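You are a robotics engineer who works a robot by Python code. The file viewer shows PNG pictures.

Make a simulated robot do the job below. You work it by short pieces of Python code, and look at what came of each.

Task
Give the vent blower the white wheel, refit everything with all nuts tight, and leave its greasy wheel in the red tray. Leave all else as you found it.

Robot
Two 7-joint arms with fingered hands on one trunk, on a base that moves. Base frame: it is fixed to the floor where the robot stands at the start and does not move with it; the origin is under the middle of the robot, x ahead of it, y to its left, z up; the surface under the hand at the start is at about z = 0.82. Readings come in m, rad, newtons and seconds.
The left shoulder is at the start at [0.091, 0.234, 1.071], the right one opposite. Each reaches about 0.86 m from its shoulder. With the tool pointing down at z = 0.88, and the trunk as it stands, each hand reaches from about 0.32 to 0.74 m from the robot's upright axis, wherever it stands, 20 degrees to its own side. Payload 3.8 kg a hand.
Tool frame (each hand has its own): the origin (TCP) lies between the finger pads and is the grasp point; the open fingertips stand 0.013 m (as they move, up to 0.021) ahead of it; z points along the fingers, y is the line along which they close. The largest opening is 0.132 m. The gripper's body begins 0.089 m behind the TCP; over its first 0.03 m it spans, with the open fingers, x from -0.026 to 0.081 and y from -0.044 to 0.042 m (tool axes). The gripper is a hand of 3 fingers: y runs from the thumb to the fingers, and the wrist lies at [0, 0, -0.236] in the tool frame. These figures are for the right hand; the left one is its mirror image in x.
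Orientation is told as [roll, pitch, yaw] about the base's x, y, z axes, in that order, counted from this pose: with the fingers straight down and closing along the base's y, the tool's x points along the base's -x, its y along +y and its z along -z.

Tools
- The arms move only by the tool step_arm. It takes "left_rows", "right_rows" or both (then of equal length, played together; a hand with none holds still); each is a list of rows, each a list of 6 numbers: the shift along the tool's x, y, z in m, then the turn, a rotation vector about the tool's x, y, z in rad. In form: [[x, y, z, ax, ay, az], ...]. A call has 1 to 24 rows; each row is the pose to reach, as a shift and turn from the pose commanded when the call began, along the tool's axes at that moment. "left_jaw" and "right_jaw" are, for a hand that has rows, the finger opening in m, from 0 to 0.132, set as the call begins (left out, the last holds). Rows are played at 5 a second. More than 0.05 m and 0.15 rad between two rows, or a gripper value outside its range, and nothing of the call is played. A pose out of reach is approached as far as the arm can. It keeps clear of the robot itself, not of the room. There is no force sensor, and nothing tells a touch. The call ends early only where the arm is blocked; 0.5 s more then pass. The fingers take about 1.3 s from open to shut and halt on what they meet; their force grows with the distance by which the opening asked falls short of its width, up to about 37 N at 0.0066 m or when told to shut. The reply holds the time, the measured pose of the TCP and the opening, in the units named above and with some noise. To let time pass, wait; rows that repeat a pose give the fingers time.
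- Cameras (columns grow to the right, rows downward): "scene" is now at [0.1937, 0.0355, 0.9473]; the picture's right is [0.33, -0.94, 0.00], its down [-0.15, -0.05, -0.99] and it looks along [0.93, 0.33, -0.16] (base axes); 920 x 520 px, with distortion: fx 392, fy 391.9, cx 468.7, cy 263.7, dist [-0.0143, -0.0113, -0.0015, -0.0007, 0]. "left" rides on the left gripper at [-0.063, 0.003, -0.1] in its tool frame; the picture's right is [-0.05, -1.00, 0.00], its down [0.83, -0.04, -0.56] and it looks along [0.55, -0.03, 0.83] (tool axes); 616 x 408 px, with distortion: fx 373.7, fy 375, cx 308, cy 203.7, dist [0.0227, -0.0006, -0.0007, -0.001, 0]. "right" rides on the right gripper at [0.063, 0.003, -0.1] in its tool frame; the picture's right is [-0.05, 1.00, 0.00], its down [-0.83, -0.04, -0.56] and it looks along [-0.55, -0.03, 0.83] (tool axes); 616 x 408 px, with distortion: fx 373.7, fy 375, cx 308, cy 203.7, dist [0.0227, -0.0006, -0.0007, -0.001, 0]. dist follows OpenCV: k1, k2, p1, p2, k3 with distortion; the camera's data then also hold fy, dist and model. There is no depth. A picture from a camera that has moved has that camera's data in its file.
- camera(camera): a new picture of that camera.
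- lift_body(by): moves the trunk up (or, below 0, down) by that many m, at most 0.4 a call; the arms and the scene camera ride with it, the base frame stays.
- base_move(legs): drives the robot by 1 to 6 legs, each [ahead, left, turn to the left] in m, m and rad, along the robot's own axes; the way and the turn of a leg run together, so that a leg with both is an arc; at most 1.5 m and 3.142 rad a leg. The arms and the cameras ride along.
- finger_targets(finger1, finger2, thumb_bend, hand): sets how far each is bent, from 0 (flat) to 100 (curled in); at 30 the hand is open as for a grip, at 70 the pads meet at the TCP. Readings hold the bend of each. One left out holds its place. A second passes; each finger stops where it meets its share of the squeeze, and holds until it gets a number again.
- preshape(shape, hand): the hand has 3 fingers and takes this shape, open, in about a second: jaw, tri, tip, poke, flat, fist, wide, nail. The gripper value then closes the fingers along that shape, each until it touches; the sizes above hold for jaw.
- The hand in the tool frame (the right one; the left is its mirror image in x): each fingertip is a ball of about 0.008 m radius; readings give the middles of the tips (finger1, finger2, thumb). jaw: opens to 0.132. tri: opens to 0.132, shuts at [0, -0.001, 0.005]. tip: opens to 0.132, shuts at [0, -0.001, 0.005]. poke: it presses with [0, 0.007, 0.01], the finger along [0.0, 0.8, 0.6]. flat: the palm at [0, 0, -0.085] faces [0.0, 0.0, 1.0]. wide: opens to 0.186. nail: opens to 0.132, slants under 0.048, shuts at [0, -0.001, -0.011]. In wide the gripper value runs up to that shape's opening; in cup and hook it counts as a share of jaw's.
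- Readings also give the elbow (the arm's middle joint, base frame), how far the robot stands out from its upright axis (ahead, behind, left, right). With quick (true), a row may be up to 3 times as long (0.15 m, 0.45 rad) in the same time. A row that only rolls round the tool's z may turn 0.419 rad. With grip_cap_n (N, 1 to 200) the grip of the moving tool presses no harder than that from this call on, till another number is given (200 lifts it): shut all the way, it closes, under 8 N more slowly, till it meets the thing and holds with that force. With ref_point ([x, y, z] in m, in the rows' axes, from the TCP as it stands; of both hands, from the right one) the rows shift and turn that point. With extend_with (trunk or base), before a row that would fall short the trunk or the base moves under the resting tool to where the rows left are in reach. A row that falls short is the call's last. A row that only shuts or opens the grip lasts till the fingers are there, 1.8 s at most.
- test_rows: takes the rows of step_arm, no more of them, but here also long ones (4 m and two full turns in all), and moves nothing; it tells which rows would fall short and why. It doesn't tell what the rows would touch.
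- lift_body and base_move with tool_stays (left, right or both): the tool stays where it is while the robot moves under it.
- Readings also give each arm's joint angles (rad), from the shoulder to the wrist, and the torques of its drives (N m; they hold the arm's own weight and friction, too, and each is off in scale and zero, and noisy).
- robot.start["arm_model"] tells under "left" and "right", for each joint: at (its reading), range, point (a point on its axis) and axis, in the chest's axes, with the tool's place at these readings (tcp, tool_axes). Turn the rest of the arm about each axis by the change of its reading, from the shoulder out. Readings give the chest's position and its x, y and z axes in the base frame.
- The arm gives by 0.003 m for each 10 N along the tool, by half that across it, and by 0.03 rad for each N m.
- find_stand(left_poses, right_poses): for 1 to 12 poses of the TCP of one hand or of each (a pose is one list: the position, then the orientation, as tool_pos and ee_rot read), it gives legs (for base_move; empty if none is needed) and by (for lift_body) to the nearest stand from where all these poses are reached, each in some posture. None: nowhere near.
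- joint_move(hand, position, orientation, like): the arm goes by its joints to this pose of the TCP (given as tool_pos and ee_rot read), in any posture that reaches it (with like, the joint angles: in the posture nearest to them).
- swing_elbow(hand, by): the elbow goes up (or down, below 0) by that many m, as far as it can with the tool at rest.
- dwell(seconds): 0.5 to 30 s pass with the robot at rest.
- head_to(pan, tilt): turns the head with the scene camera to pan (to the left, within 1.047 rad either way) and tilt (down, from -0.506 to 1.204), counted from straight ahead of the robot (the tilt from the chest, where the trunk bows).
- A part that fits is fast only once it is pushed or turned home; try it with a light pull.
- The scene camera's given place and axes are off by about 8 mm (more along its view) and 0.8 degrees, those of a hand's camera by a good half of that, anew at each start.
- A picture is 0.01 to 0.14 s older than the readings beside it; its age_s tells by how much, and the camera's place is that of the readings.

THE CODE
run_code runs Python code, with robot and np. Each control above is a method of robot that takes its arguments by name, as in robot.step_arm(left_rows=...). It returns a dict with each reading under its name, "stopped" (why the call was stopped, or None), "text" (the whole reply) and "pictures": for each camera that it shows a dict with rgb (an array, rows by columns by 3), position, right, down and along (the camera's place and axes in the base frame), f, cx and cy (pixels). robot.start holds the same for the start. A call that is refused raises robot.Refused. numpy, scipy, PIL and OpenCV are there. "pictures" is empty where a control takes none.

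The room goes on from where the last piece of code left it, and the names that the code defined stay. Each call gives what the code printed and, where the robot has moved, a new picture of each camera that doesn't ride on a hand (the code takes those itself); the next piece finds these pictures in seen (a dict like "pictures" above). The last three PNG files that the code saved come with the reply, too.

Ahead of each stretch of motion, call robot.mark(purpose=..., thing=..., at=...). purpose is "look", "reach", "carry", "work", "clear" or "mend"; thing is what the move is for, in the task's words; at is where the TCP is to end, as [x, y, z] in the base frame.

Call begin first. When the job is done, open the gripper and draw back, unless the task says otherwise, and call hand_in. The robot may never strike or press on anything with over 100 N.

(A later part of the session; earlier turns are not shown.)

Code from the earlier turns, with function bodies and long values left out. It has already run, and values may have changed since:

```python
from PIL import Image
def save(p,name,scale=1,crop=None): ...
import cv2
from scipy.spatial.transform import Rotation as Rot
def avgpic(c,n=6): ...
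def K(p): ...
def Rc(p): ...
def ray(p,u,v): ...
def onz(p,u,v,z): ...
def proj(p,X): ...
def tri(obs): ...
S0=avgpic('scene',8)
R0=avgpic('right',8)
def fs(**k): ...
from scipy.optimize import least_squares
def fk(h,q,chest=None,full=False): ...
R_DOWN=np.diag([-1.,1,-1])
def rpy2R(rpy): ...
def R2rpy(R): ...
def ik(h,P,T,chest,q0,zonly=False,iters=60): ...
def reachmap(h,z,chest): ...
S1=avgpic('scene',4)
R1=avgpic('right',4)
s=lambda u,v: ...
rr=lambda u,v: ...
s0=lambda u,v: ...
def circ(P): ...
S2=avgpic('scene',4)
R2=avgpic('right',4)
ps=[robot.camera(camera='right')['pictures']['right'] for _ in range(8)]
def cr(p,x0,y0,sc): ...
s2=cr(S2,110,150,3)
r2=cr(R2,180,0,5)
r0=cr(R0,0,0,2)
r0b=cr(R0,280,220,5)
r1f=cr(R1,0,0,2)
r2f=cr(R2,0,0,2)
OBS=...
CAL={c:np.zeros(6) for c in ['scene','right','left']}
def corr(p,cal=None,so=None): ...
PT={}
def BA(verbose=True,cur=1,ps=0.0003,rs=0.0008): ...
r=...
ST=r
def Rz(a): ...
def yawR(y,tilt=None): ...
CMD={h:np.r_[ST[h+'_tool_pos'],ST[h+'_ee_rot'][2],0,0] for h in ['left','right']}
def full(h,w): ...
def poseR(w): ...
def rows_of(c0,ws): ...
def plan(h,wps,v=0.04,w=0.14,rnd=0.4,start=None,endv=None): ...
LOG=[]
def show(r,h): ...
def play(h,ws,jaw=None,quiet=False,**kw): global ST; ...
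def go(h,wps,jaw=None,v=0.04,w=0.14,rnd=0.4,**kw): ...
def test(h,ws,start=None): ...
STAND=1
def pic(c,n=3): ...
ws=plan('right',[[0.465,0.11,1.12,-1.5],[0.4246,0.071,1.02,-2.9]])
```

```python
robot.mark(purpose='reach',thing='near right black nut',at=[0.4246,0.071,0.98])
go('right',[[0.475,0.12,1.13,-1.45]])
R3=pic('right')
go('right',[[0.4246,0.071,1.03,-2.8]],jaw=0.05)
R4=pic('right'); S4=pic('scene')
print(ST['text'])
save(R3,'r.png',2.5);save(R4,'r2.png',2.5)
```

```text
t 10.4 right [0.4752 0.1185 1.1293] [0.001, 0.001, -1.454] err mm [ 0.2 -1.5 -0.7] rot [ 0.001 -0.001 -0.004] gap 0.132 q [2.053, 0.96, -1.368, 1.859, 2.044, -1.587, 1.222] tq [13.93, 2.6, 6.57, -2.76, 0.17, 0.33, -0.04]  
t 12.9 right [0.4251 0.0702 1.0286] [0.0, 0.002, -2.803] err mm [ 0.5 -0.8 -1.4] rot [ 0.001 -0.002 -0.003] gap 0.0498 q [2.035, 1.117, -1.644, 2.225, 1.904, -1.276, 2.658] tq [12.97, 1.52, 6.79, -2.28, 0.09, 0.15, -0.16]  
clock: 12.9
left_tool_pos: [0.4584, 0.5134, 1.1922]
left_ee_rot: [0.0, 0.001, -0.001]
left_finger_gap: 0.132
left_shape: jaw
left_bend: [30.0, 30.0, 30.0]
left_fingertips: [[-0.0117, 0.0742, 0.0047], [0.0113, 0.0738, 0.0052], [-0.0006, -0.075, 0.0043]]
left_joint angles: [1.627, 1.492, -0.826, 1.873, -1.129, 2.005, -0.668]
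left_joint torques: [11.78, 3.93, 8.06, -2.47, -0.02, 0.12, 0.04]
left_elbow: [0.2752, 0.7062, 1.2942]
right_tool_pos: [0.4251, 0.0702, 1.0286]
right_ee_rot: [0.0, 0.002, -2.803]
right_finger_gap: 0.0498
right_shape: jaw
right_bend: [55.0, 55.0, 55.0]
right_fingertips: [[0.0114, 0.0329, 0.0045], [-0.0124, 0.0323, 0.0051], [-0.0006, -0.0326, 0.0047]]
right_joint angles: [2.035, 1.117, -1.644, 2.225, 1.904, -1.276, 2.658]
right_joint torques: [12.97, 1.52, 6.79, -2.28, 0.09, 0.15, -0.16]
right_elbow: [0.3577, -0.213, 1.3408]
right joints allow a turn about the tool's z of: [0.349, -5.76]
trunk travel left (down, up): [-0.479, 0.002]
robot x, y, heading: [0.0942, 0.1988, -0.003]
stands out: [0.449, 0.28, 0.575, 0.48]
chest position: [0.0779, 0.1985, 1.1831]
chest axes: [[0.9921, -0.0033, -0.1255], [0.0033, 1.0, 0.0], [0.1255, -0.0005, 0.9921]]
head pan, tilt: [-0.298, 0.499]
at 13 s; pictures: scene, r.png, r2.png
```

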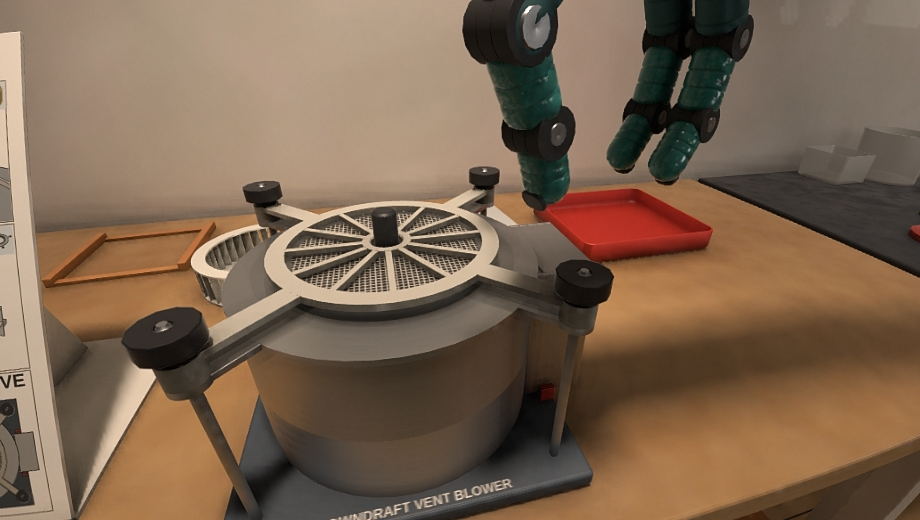

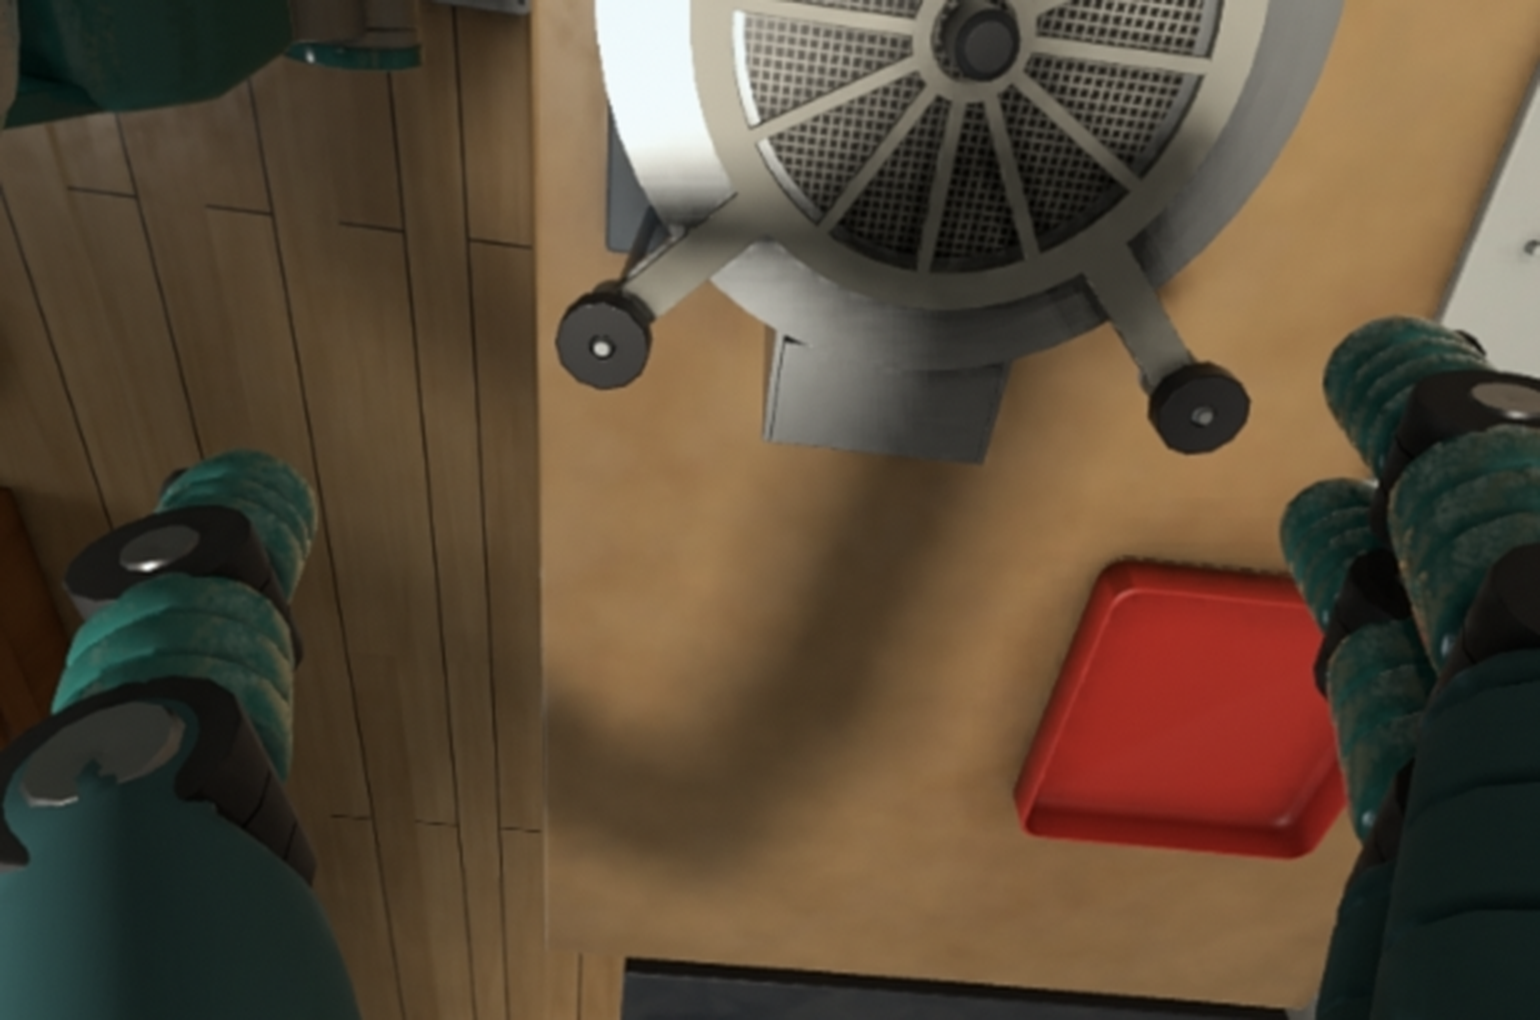

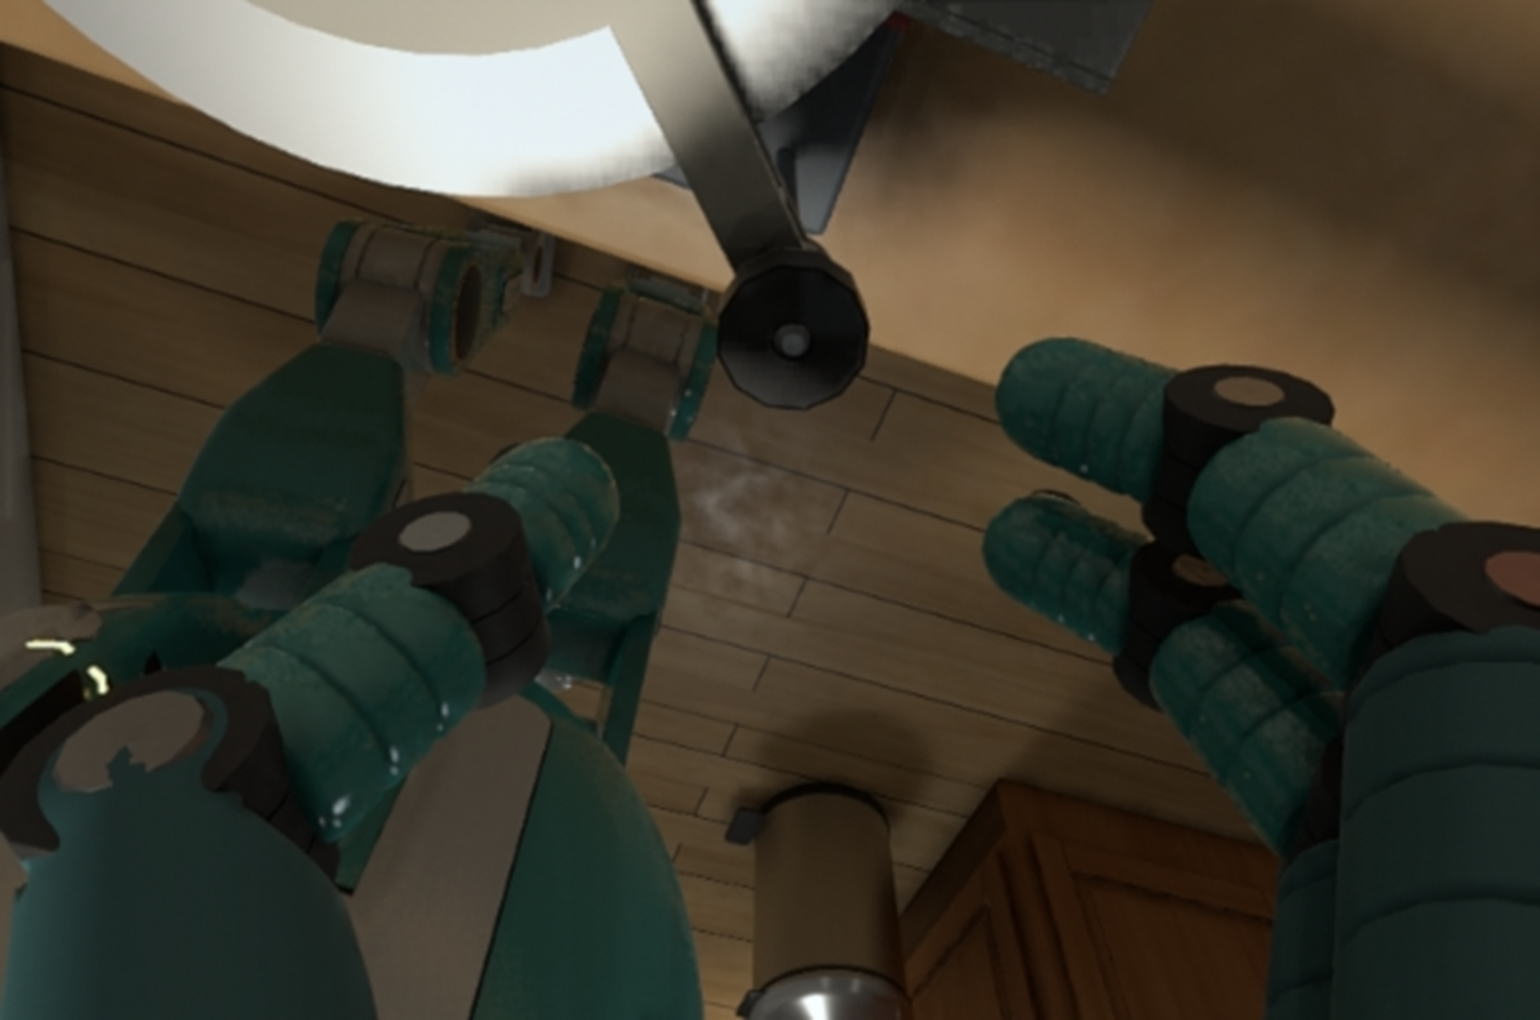

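```python
r3=cr(R3,0,0,2.5); r4=cr(R4,0,0,2.5)
OBS['NR']+=[r3(602,348),r4(792,343)]
OBS['FR']+=[r3(1203,416)]
OBS['knob']+=[r3(986,42)]
OBS['a1']+=[r3(737,193),r4(610,25)]
OBS['a2']+=[r3(763,240)]
OBS['a5']+=[r3(1084,274)]
OBS['a6']+=[r3(1129,243)]
OBS['pin1']+=[r3(1532,247)]
BA()
def overlay(p,polys,name,sc=3,crop=None,pts=[]):
    q=corr(p); im=Image.fromarray(p['rgb']); x0,y0=(crop[:2] if crop else (0,0))
    if crop: im=im.crop(crop)
    im=np.array(im.resize((int(im.width*sc),int(im.height*sc)),Image.LANCZOS)).copy()
    for P in polys:
        uv=(proj(q,P)-[x0,y0]+0.5)*sc-0.5
        cv2.polylines(im,[np.round(uv*16).astype(np.int32)],True,(255,255,0),1,cv2.LINE_AA,4)
    for X in pts:
        uv=((proj(q,X)-[x0,y0]+0.5)*sc-0.5)[0]; cv2.drawMarker(im,tuple(int(round(a)) for a in uv),(255,0,255),cv2.MARKER_CROSS,11,1)
    Image.fromarray(im).save(name)
def ring(c,r,z=None,n=48):
    t=np.linspace(0,2*np.pi,n,endpoint=False); return np.c_[c[0]+r*np.cos(t),c[1]+r*np.sin(t),np.full(n,c[2] if z is None else z)]
def tips(st,h):
    T=rpy2R(st[h+'_ee_rot']); return [T@np.array(t)+st[h+'_tool_pos'] for t in st[h+'_fingertips']]
def ball(p,c,r=0.008):
    d=c-corr(p)['position']; d/=np.linalg.norm(d); a=np.cross(d,[0.1,0.2,1]);a/=np.linalg.norm(a);b=np.cross(d,a); t=np.linspace(0,2*np.pi,40)[:,None]
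    return c+r*(np.cos(t)*a+np.sin(t)*b)
z=PT['NR'][2]
overlay(S4,[ball(S4,t) for t in tips(ST,'right')]+[ring(PT['NR'],0.013,z-0.001),ring(PT['NR'],0.013,z-0.011),ring(PT['NR'],0.009,z-0.016),ring(PT['NR'],0.009,z-0.029)],'s.png',5,(480,100,740,350),[PT['NR']])
overlay(R4,[ball(R4,t) for t in tips(ST,'right')]+[ring(PT['NR'],0.013,z-0.001)],'r.png',4,(160,80,500,280),[PT['NR']])
```

```text
scene [ 0.0011  0.0046 -0.0209 -0.0123 -0.0026 -0.0025] [0.0008 0.0019 0.001  0.0026 0.0034 0.0022]
right [-0.0028 -0.0021  0.0012  0.0111 -0.0103  0.0005] [0.0005 0.0011 0.0019 0.0019 0.0026 0.0027]
left [ 0. -0.  0.  0. -0. -0.] [0.003 0.003 0.003 0.005 0.005 0.005]
stand [[-0.0008  0.0004 -0.0003]]
NR [0.4241 0.07   0.9722] [0.0004 0.0003 0.0022]
FR [0.6068 0.0584 0.9717] [0.0006 0.0007 0.0023]
NL [0.4356 0.2535 0.972 ] [0.0008 0.0006 0.0023]
FL [0.6183 0.2416 0.9716] [0.0008 0.0007 0.0025]
knob [0.5208 0.1557 0.9764] [0.0004 0.0004 0.0023]
a1 [0.4616 0.1122 0.9558] [0.0003 0.0003 0.0022]
a2 [0.4701 0.101  0.9561] [0.0005 0.0004 0.0022]
a3 [0.4672 0.2062 0.9562] [0.0006 0.0005 0.0023]
a4 [0.4782 0.2156 0.9559] [0.0006 0.0005 0.0023]
a5 [0.5649 0.0953 0.956 ] [0.0005 0.0005 0.0023]
a6 [0.576  0.1047 0.9554] [0.0005 0.0006 0.0024]
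a7 [0.5814 0.1996 0.9555] [0.0006 0.0006 0.0024]
pin1 [0.798  0.0751 0.8257] [0.0015 0.0013 0.0032]
pin3 [0.7933 0.1546 0.8246] [0.0018 0.0014 0.0031]
pin4 [0.8508 0.1187 0.8255] [0.0021 0.0015 0.0033]
mat1 [ 0.7846 -0.0655  0.8239] [0.0017 0.0015 0.0029]
mat2 [ 0.8884 -0.0584  0.8232] [0.0023 0.0018 0.0031]
mat3 [0.8713 0.1803 0.8215] [0.0023 0.0016 0.0033]
mat4 [0.7704 0.1732 0.8202] [0.0017 0.0013 0.0031]
0 scene rms 0.34 []
1 right rms 0.38 [('knob', array([1.2, 0.5]))]
2 right rms 0.13 []
3 scene rms 0.21 []
4 scene rms 0.39 [('a2', array([ 1.3, -0.4]))]
5 right rms 0.65 [('knob', array([0.1, 1.1])), ('a2', array([ 0.6, -2. ]))]
6 right rms 0.16 []
7 right rms 0.22 []
at 13 s; pictures: s.png, r.png
```

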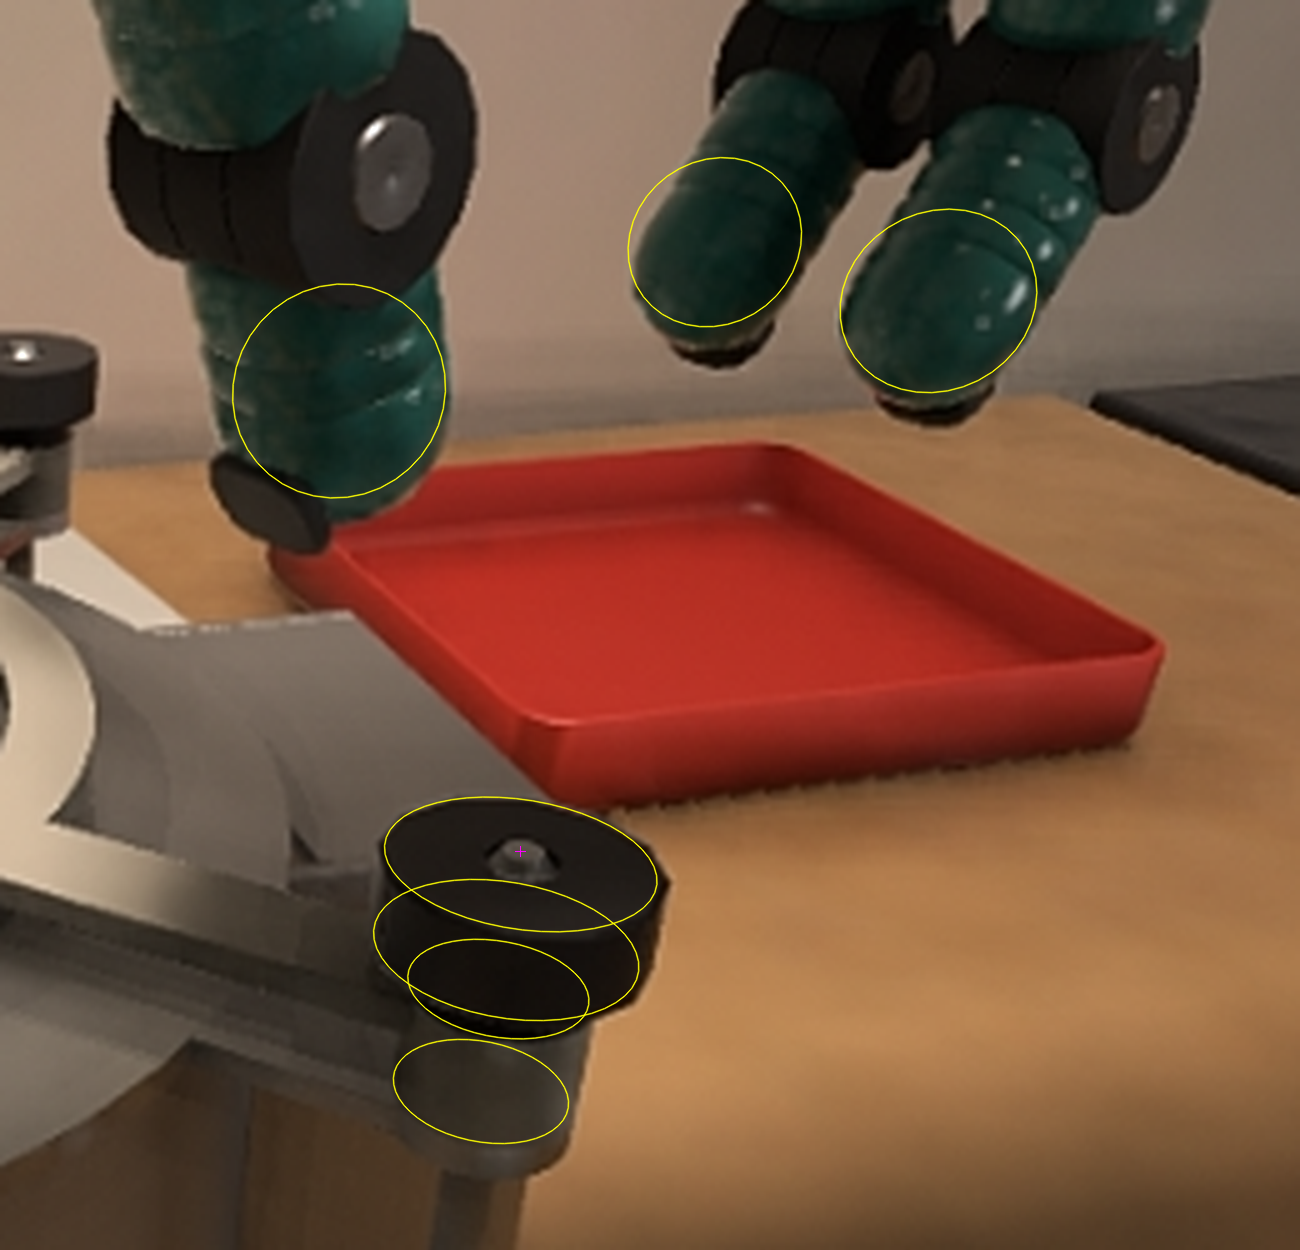

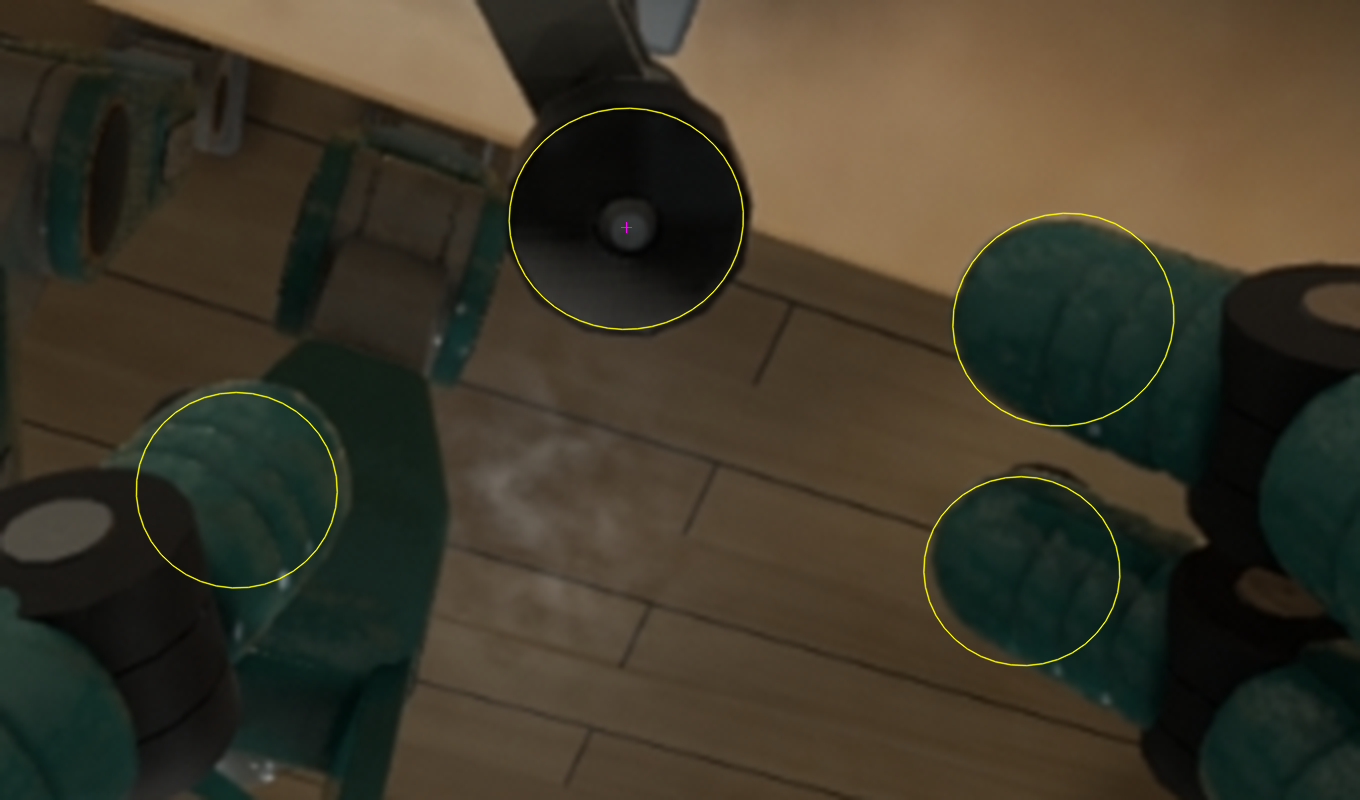

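```python
KNOWN=[]
tp=tips(ST,'right'); s4=cr(S4,480,100,5); r4b=cr(R4,160,80,4)
KNOWN+=[(s4(716,260),tp[0]),(s4(938,317),tp[1]),(s4(335,410),tp[2]),(r4b(1063,324),tp[0]),(r4b(1025,568),tp[1]),(r4b(240,488),tp[2])]
OBS['NR'].append(s4(522,853)); OBS['FR'].append(s4(22,349)); OBS['a2']=[o for o in OBS['a2'] if o[0] is not R3]+[s4(48,821)]
def BA(verbose=True,cur=1,ps=0.0002,rs=0.0005):
    names=list(OBS); pics=[]
    for o in [o for n in names for o in OBS[n]]+[k[0] for k in KNOWN]:
        if not any(o[0] is q for q in pics): pics.append(o[0])
    stands=sorted({p['stand'] for p in pics}-{cur})
    cams=['scene','right','left']
    X0=np.array([tri([(corr(o[0]),o[1],o[2]) for o in OBS[n]])[0] for n in names])
    XK=np.array([k[1] for k in KNOWN]); ob=[[] for _ in pics]
    idx=lambda p:[k for k,q in enumerate(pics) if q is p][0]
    for i,n in enumerate(names):
        for o in OBS[n]: ob[idx(o[0])].append((i,o[1],o[2],0.4))
    for i,(o,X) in enumerate(KNOWN): ob[idx(o[0])].append((len(names)+i,o[1],o[2],1.5))
    alln=names+['K%d'%i for i in range(len(KNOWN))]
    ob=[np.array(o) for o in ob]; ns=len(stands);npi=len(pics)
    def un(x): return x[:18].reshape(3,6),x[18:18+3*ns].reshape(ns,3),x[18+3*ns:18+3*ns+6*npi].reshape(npi,6),x[18+3*ns+6*npi:].reshape(-1,3)
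    def f(x,raw=False):
        cal,so,pn,X=un(x); X=np.r_[X,XK]; res=[]
        for j,p in enumerate(pics):
            q=corr(p,cal[cams.index(p['cam'])]+pn[j],so[stands.index(p['stand'])] if p['stand'] in stands else None)
            res.append((proj(q,X[ob[j][:,0].astype(int)])-ob[j][:,1:3])/(1 if raw else ob[j][:,3:]))
        if raw: return res
        return np.r_[np.concatenate(res).ravel(),(cal/np.array([[.005,.005,.015]+[.009]*3,[.003]*3+[.005]*3,[.003]*3+[.005]*3])).ravel(),(so/np.array([.002,.002,.002])).ravel(),(pn/np.array([ps]*3+[rs]*3)).ravel()]
    x0=np.r_[np.concatenate([CAL[c] for c in cams]),np.zeros(3*ns+6*npi),X0.ravel()]
    sol=least_squares(f,x0,x_scale=0.001,loss='soft_l1',f_scale=2.,max_nfev=25)
    cal,so,pn,X=un(sol.x); sd=np.sqrt(np.diag(np.linalg.inv(sol.jac.T@sol.jac))); csd,_,_,Xsd=un(sd)
    for i,c in enumerate(cams): CAL[c]=cal[i].copy()
    for i,n in enumerate(names): PT[n]=X[i].copy()
    if verbose:
        for i,c in enumerate(cams): print(c,cal[i],csd[i])
        print('stand',so)
        for i,n in enumerate(names):
            if verbose is True or n in verbose: print(n,X[i],Xsd[i])
        for j,e in enumerate(f(sol.x,True)):
            bad=[(alln[int(ob[j][k,0])],e[k].round(1)) for k in range(len(e)) if np.abs(e[k]).max()>1.0]
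            if bad: print(j,pics[j]['cam'],'rms %.2f'%np.sqrt((e**2).mean()),bad)
BA(['NR','FR','NL','FL','knob','a1','a6','mat1','mat4'])
z=PT['NR'][2]
overlay(S4,[ring(PT['NR'],0.0137,z-0.001,12),ring(PT['NR'],0.0137,z-0.011,12),ring(PT['NR'],0.0105,z-0.016),ring(PT['NR'],0.0105,z-0.031)],'s.png',10,(530,240,640,350),[PT['NR']])
overlay(S0,[ring(PT['NR'],0.0137,z-0.001,12),ring(PT['NR'],0.0137,z-0.011,12),ring(PT['NR'],0.0105,z-0.016),ring(PT['NR'],0.0105,z-0.031)],'r.png',10,(490,130,600,240),[PT['NR']])
```

```text
scene [ 0.0013  0.0037 -0.0213 -0.0115 -0.004  -0.0018] [0.0006 0.0005 0.0005 0.0019 0.0025 0.0016]
right [-0.003  -0.0017  0.0004  0.0108 -0.0087 -0.0007] [0.0004 0.0004 0.0005 0.0015 0.002  0.0019]
left [ 0.  0. -0. -0. -0. -0.] [0.003 0.003 0.003 0.005 0.005 0.005]
stand [[-0.0004  0.0004 -0.0003]]
NR [0.4242 0.0701 0.9732] [0.0002 0.0002 0.0004]
FR [0.6069 0.0588 0.9728] [0.0005 0.0005 0.0006]
NL [0.4354 0.2535 0.9734] [0.0006 0.0005 0.0006]
FL [0.618  0.2418 0.9731] [0.0006 0.0006 0.0008]
knob [0.5207 0.1558 0.9776] [0.0003 0.0003 0.0005]
a1 [0.4617 0.1123 0.957 ] [0.0002 0.0002 0.0005]
a6 [0.5759 0.105  0.9567] [0.0004 0.0004 0.0007]
mat1 [ 0.7849 -0.0647  0.825 ] [0.0015 0.0011 0.0014]
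mat4 [0.7702 0.1739 0.8216] [0.0014 0.0011 0.0018]
1 right rms 0.38 [('knob', array([1.2, 0.3]))]
5 right rms 0.39 [('knob', array([0.2, 1. ]))]
6 right rms 0.69 [('K3', array([-0.5, -1.3])), ('K4', array([-1.3, -0.1]))]
7 scene rms 0.50 [('K0', array([-0.6, -1.1]))]
at 13 s; pictures: s.png, r.png
```

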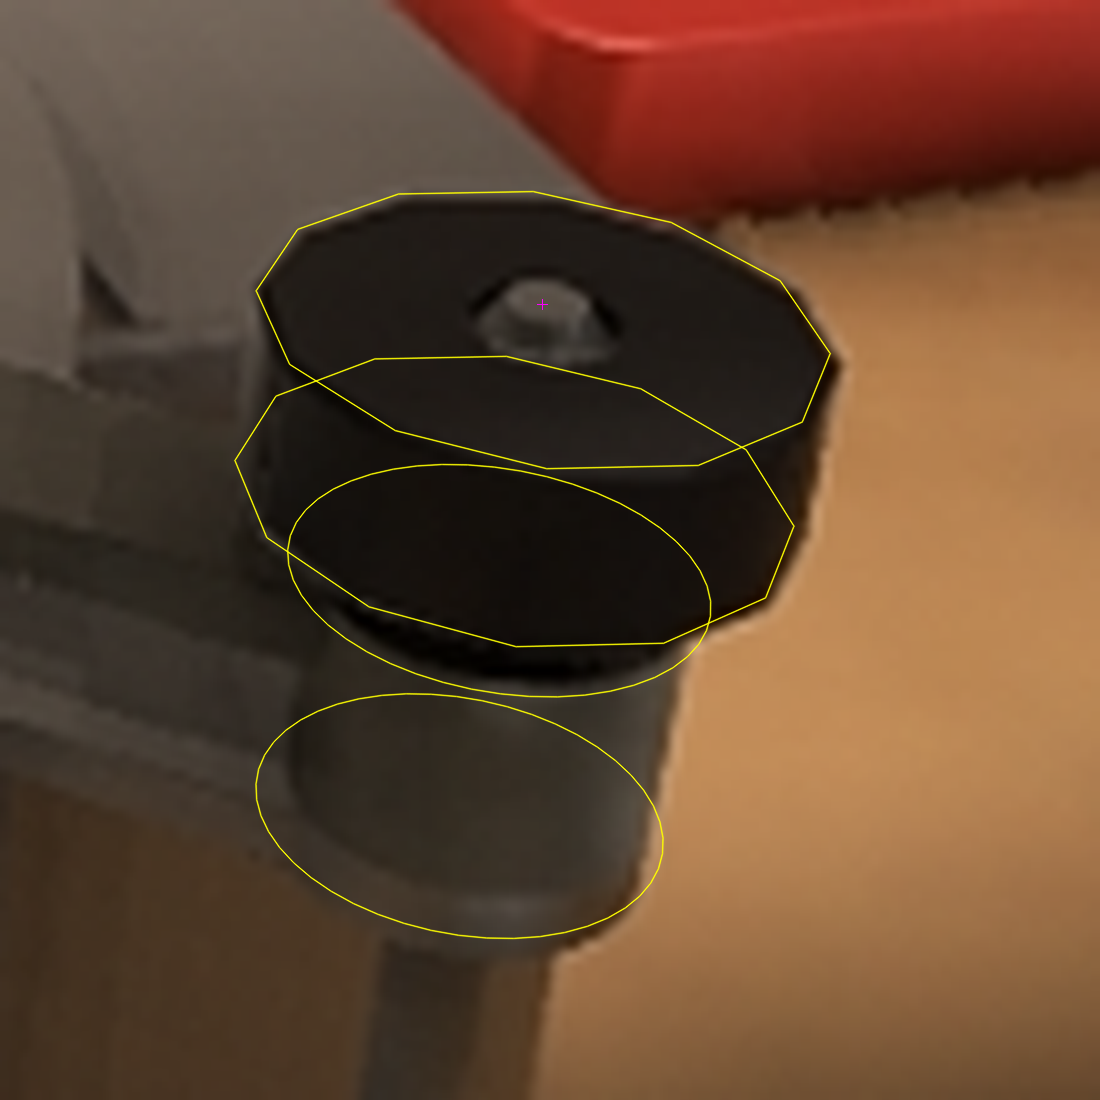

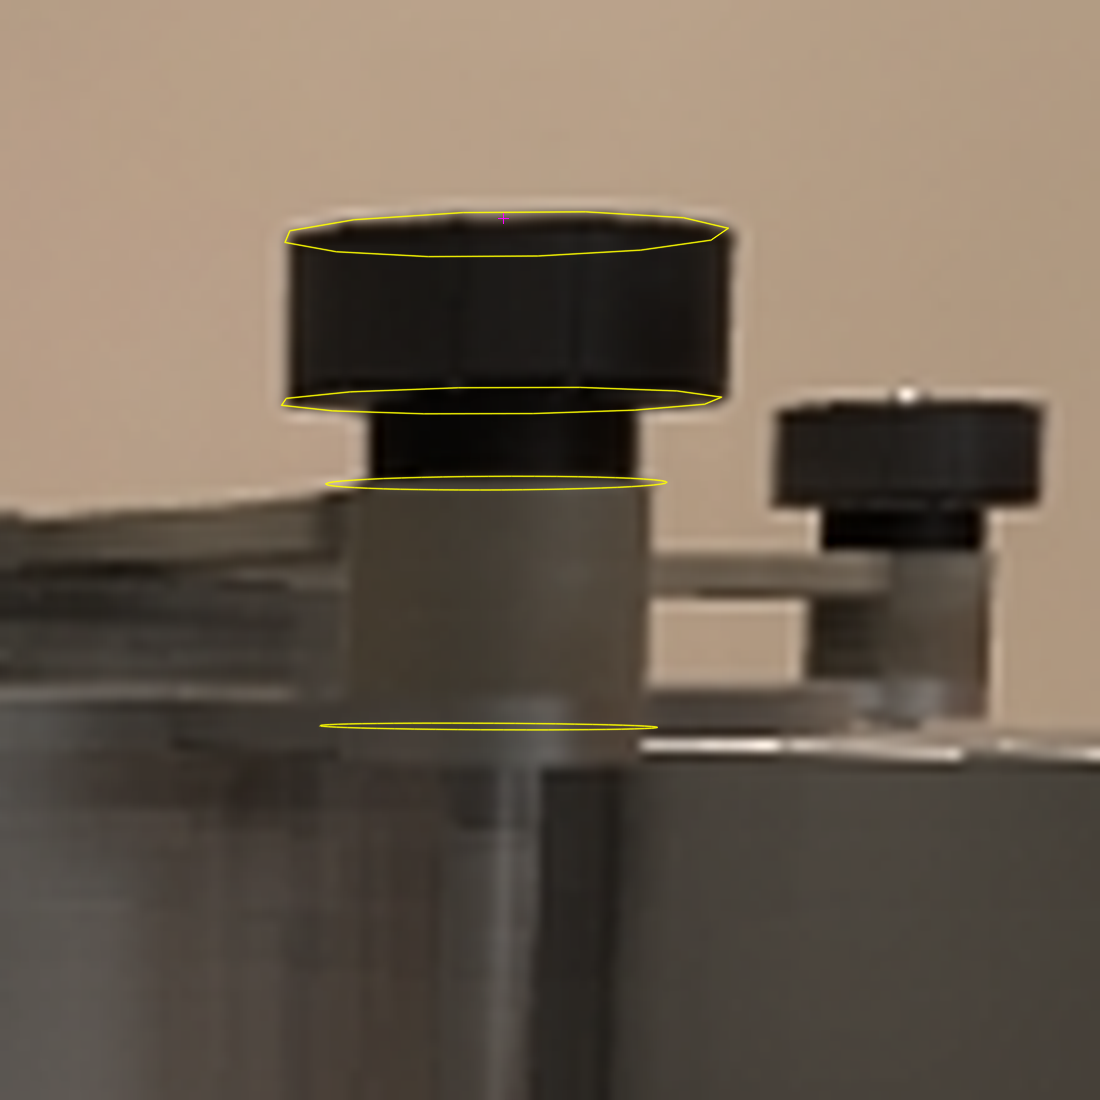

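```python
ERR={'right':np.array([0.0005,-0.0008,-0.0014]),'left':np.zeros(3)}
OFF=np.array([0,0.0018,0])
def axpose(c,z,yaw,off=OFF,h='right'):
    return np.r_[np.array([c[0],c[1],z])-yawR(yaw)@off-ERR[h],yaw,0,0]
def axis_meas(h='right',off=OFF,st=None):
    st=st or ST; return np.array(st[h+'_tool_pos'])+rpy2R(st[h+'_ee_rot'])@off
NR=np.array([0.4242,0.0699,0.9732])
robot.mark(purpose='reach',thing='near right black nut',at=[0.4242,0.0699,0.9745])
go('right',[axpose(NR,0.9745,-2.9)],jaw=0.036,v=0.02)
print(axis_meas(),ST['right_fingertips'])
R5=pic('right');S5=pic('scene')
z=NR[2]
overlay(S5,[ball(S5,t) for t in tips(ST,'right')]+[ring(NR,0.0137,z-0.001,12)],'s.png',6,(490,190,690,350),[NR])
overlay(R5,[ball(R5,t) for t in tips(ST,'right')]+[ring(NR,0.0137,z-0.001,12)],'r.png',4,(160,100,500,300),[NR])
```

```text
t 14.2 right [0.4231 0.071  0.9747] [0.004, 0.002, -2.897] err mm [-0.2 -1.4 -1.2] rot [-0.003 -0.003  0.003] gap 0.0353 q [1.943, 1.061, -1.71, 2.248, 1.754, -1.19, 2.822] tq [12.59, 1.02, 5.84, -1.39, -0.04, 0.27, -0.05]  
[0.4235 0.0693 0.9747] [[0.0122, 0.0253, 0.0056], [-0.0118, 0.0248, 0.0056], [-0.0001, -0.0262, 0.0037]]
at 14 s; pictures: scene, s.png, r.png
```

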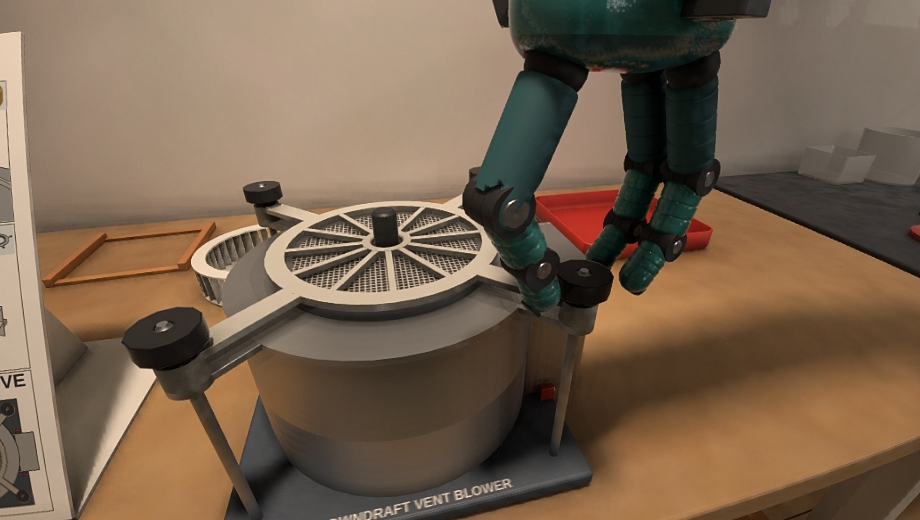

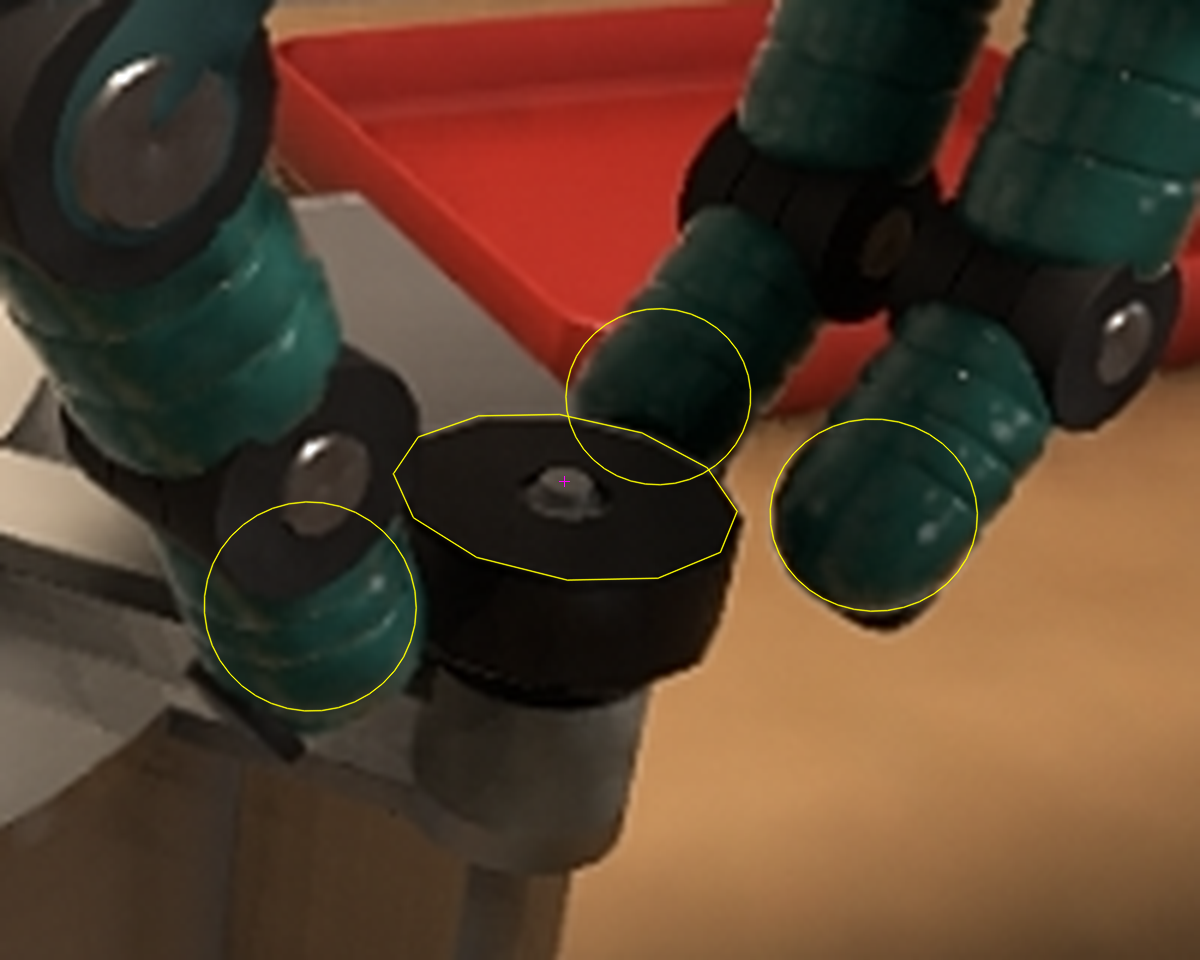

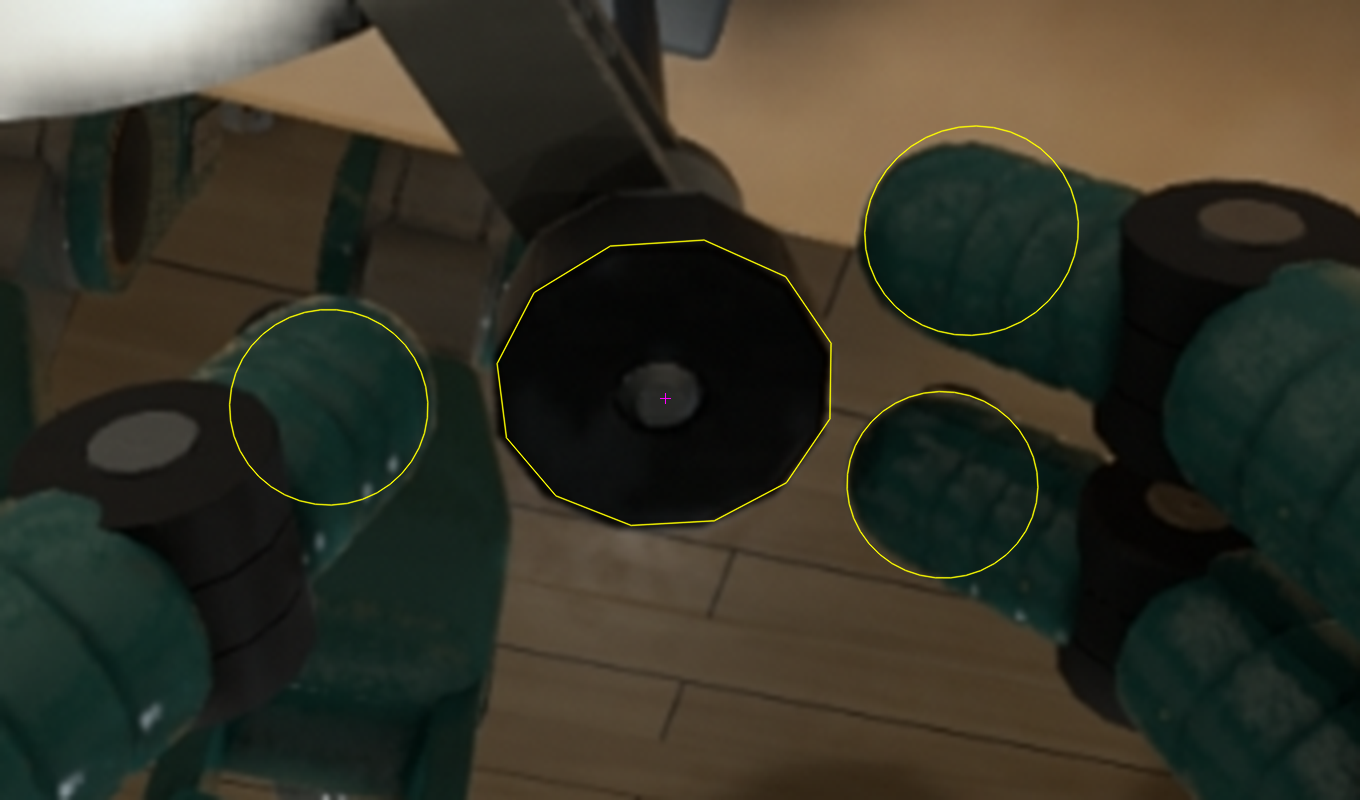

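```python
ERR['right']=np.array([-0.0001,-0.0012,-0.0012])
robot.mark(purpose='work',thing='near right black nut',at=[0.4242,0.0699,0.9745])
play('right',[axpose(NR,0.9745,-2.9)],jaw=0.0)
print(axis_meas(),ST['right_fingertips'],ST['right_bend'])
R6=pic('right',1)
play('right',[axpose(NR,0.9745+0.001*a/6.28,-2.9+a) for a in [0.08,0.2,0.34,0.48,0.62,0.76]])
print(axis_meas(),ST['right_fingertips'])
R7=pic('right');S7=pic('scene')
overlay(S7,[ring(NR,0.0137,z-0.001,12)],'s.png',6,(490,190,690,350),[NR])
overlay(R6,[ring(NR,0.0137,z-0.001,12)],'r.png',4,(160,100,500,300),[NR])
overlay(R7,[ring(NR,0.0137,z-0.001,12)],'r2.png',4,(160,100,500,300),[NR])
```

```text
t 16.1 right [0.4224 0.0732 0.9744] [0.006, 0.002, -2.897] err mm [-1.5  0.4 -1.3] rot [-0.005 -0.003  0.003] gap 0.0202 q [1.944, 1.058, -1.71, 2.246, 1.754, -1.192, 2.826] tq [15.04, 2.48, 7.43, -1.87, -0.02, 0.0, -0.12]  
[0.4228 0.0715 0.9744] [[0.0115, 0.0178, 0.0044], [-0.0119, 0.0162, 0.0051], [-0.0012, -0.0168, 0.0027]] [65.0, 65.0, 64.0]
t 17.6 right [0.4225 0.0711 0.9753] [0.008, 0.002, -2.143] err mm [-0.3 -1.  -0.5] rot [-0.003 -0.008 -0.003] gap 0.0201 q [1.923, 1.068, -1.676, 2.258, 1.742, -1.215, 2.082] tq [15.73, 2.17, 8.26, -2.44, -0.42, 0.14, -0.15]  
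[0.424  0.0701 0.9753] [[0.0115, 0.0178, 0.0044], [-0.0119, 0.0162, 0.0051], [-0.0012, -0.0168, 0.0027]]
at 18 s; pictures: scene, s.png, r.png, r2.png
```

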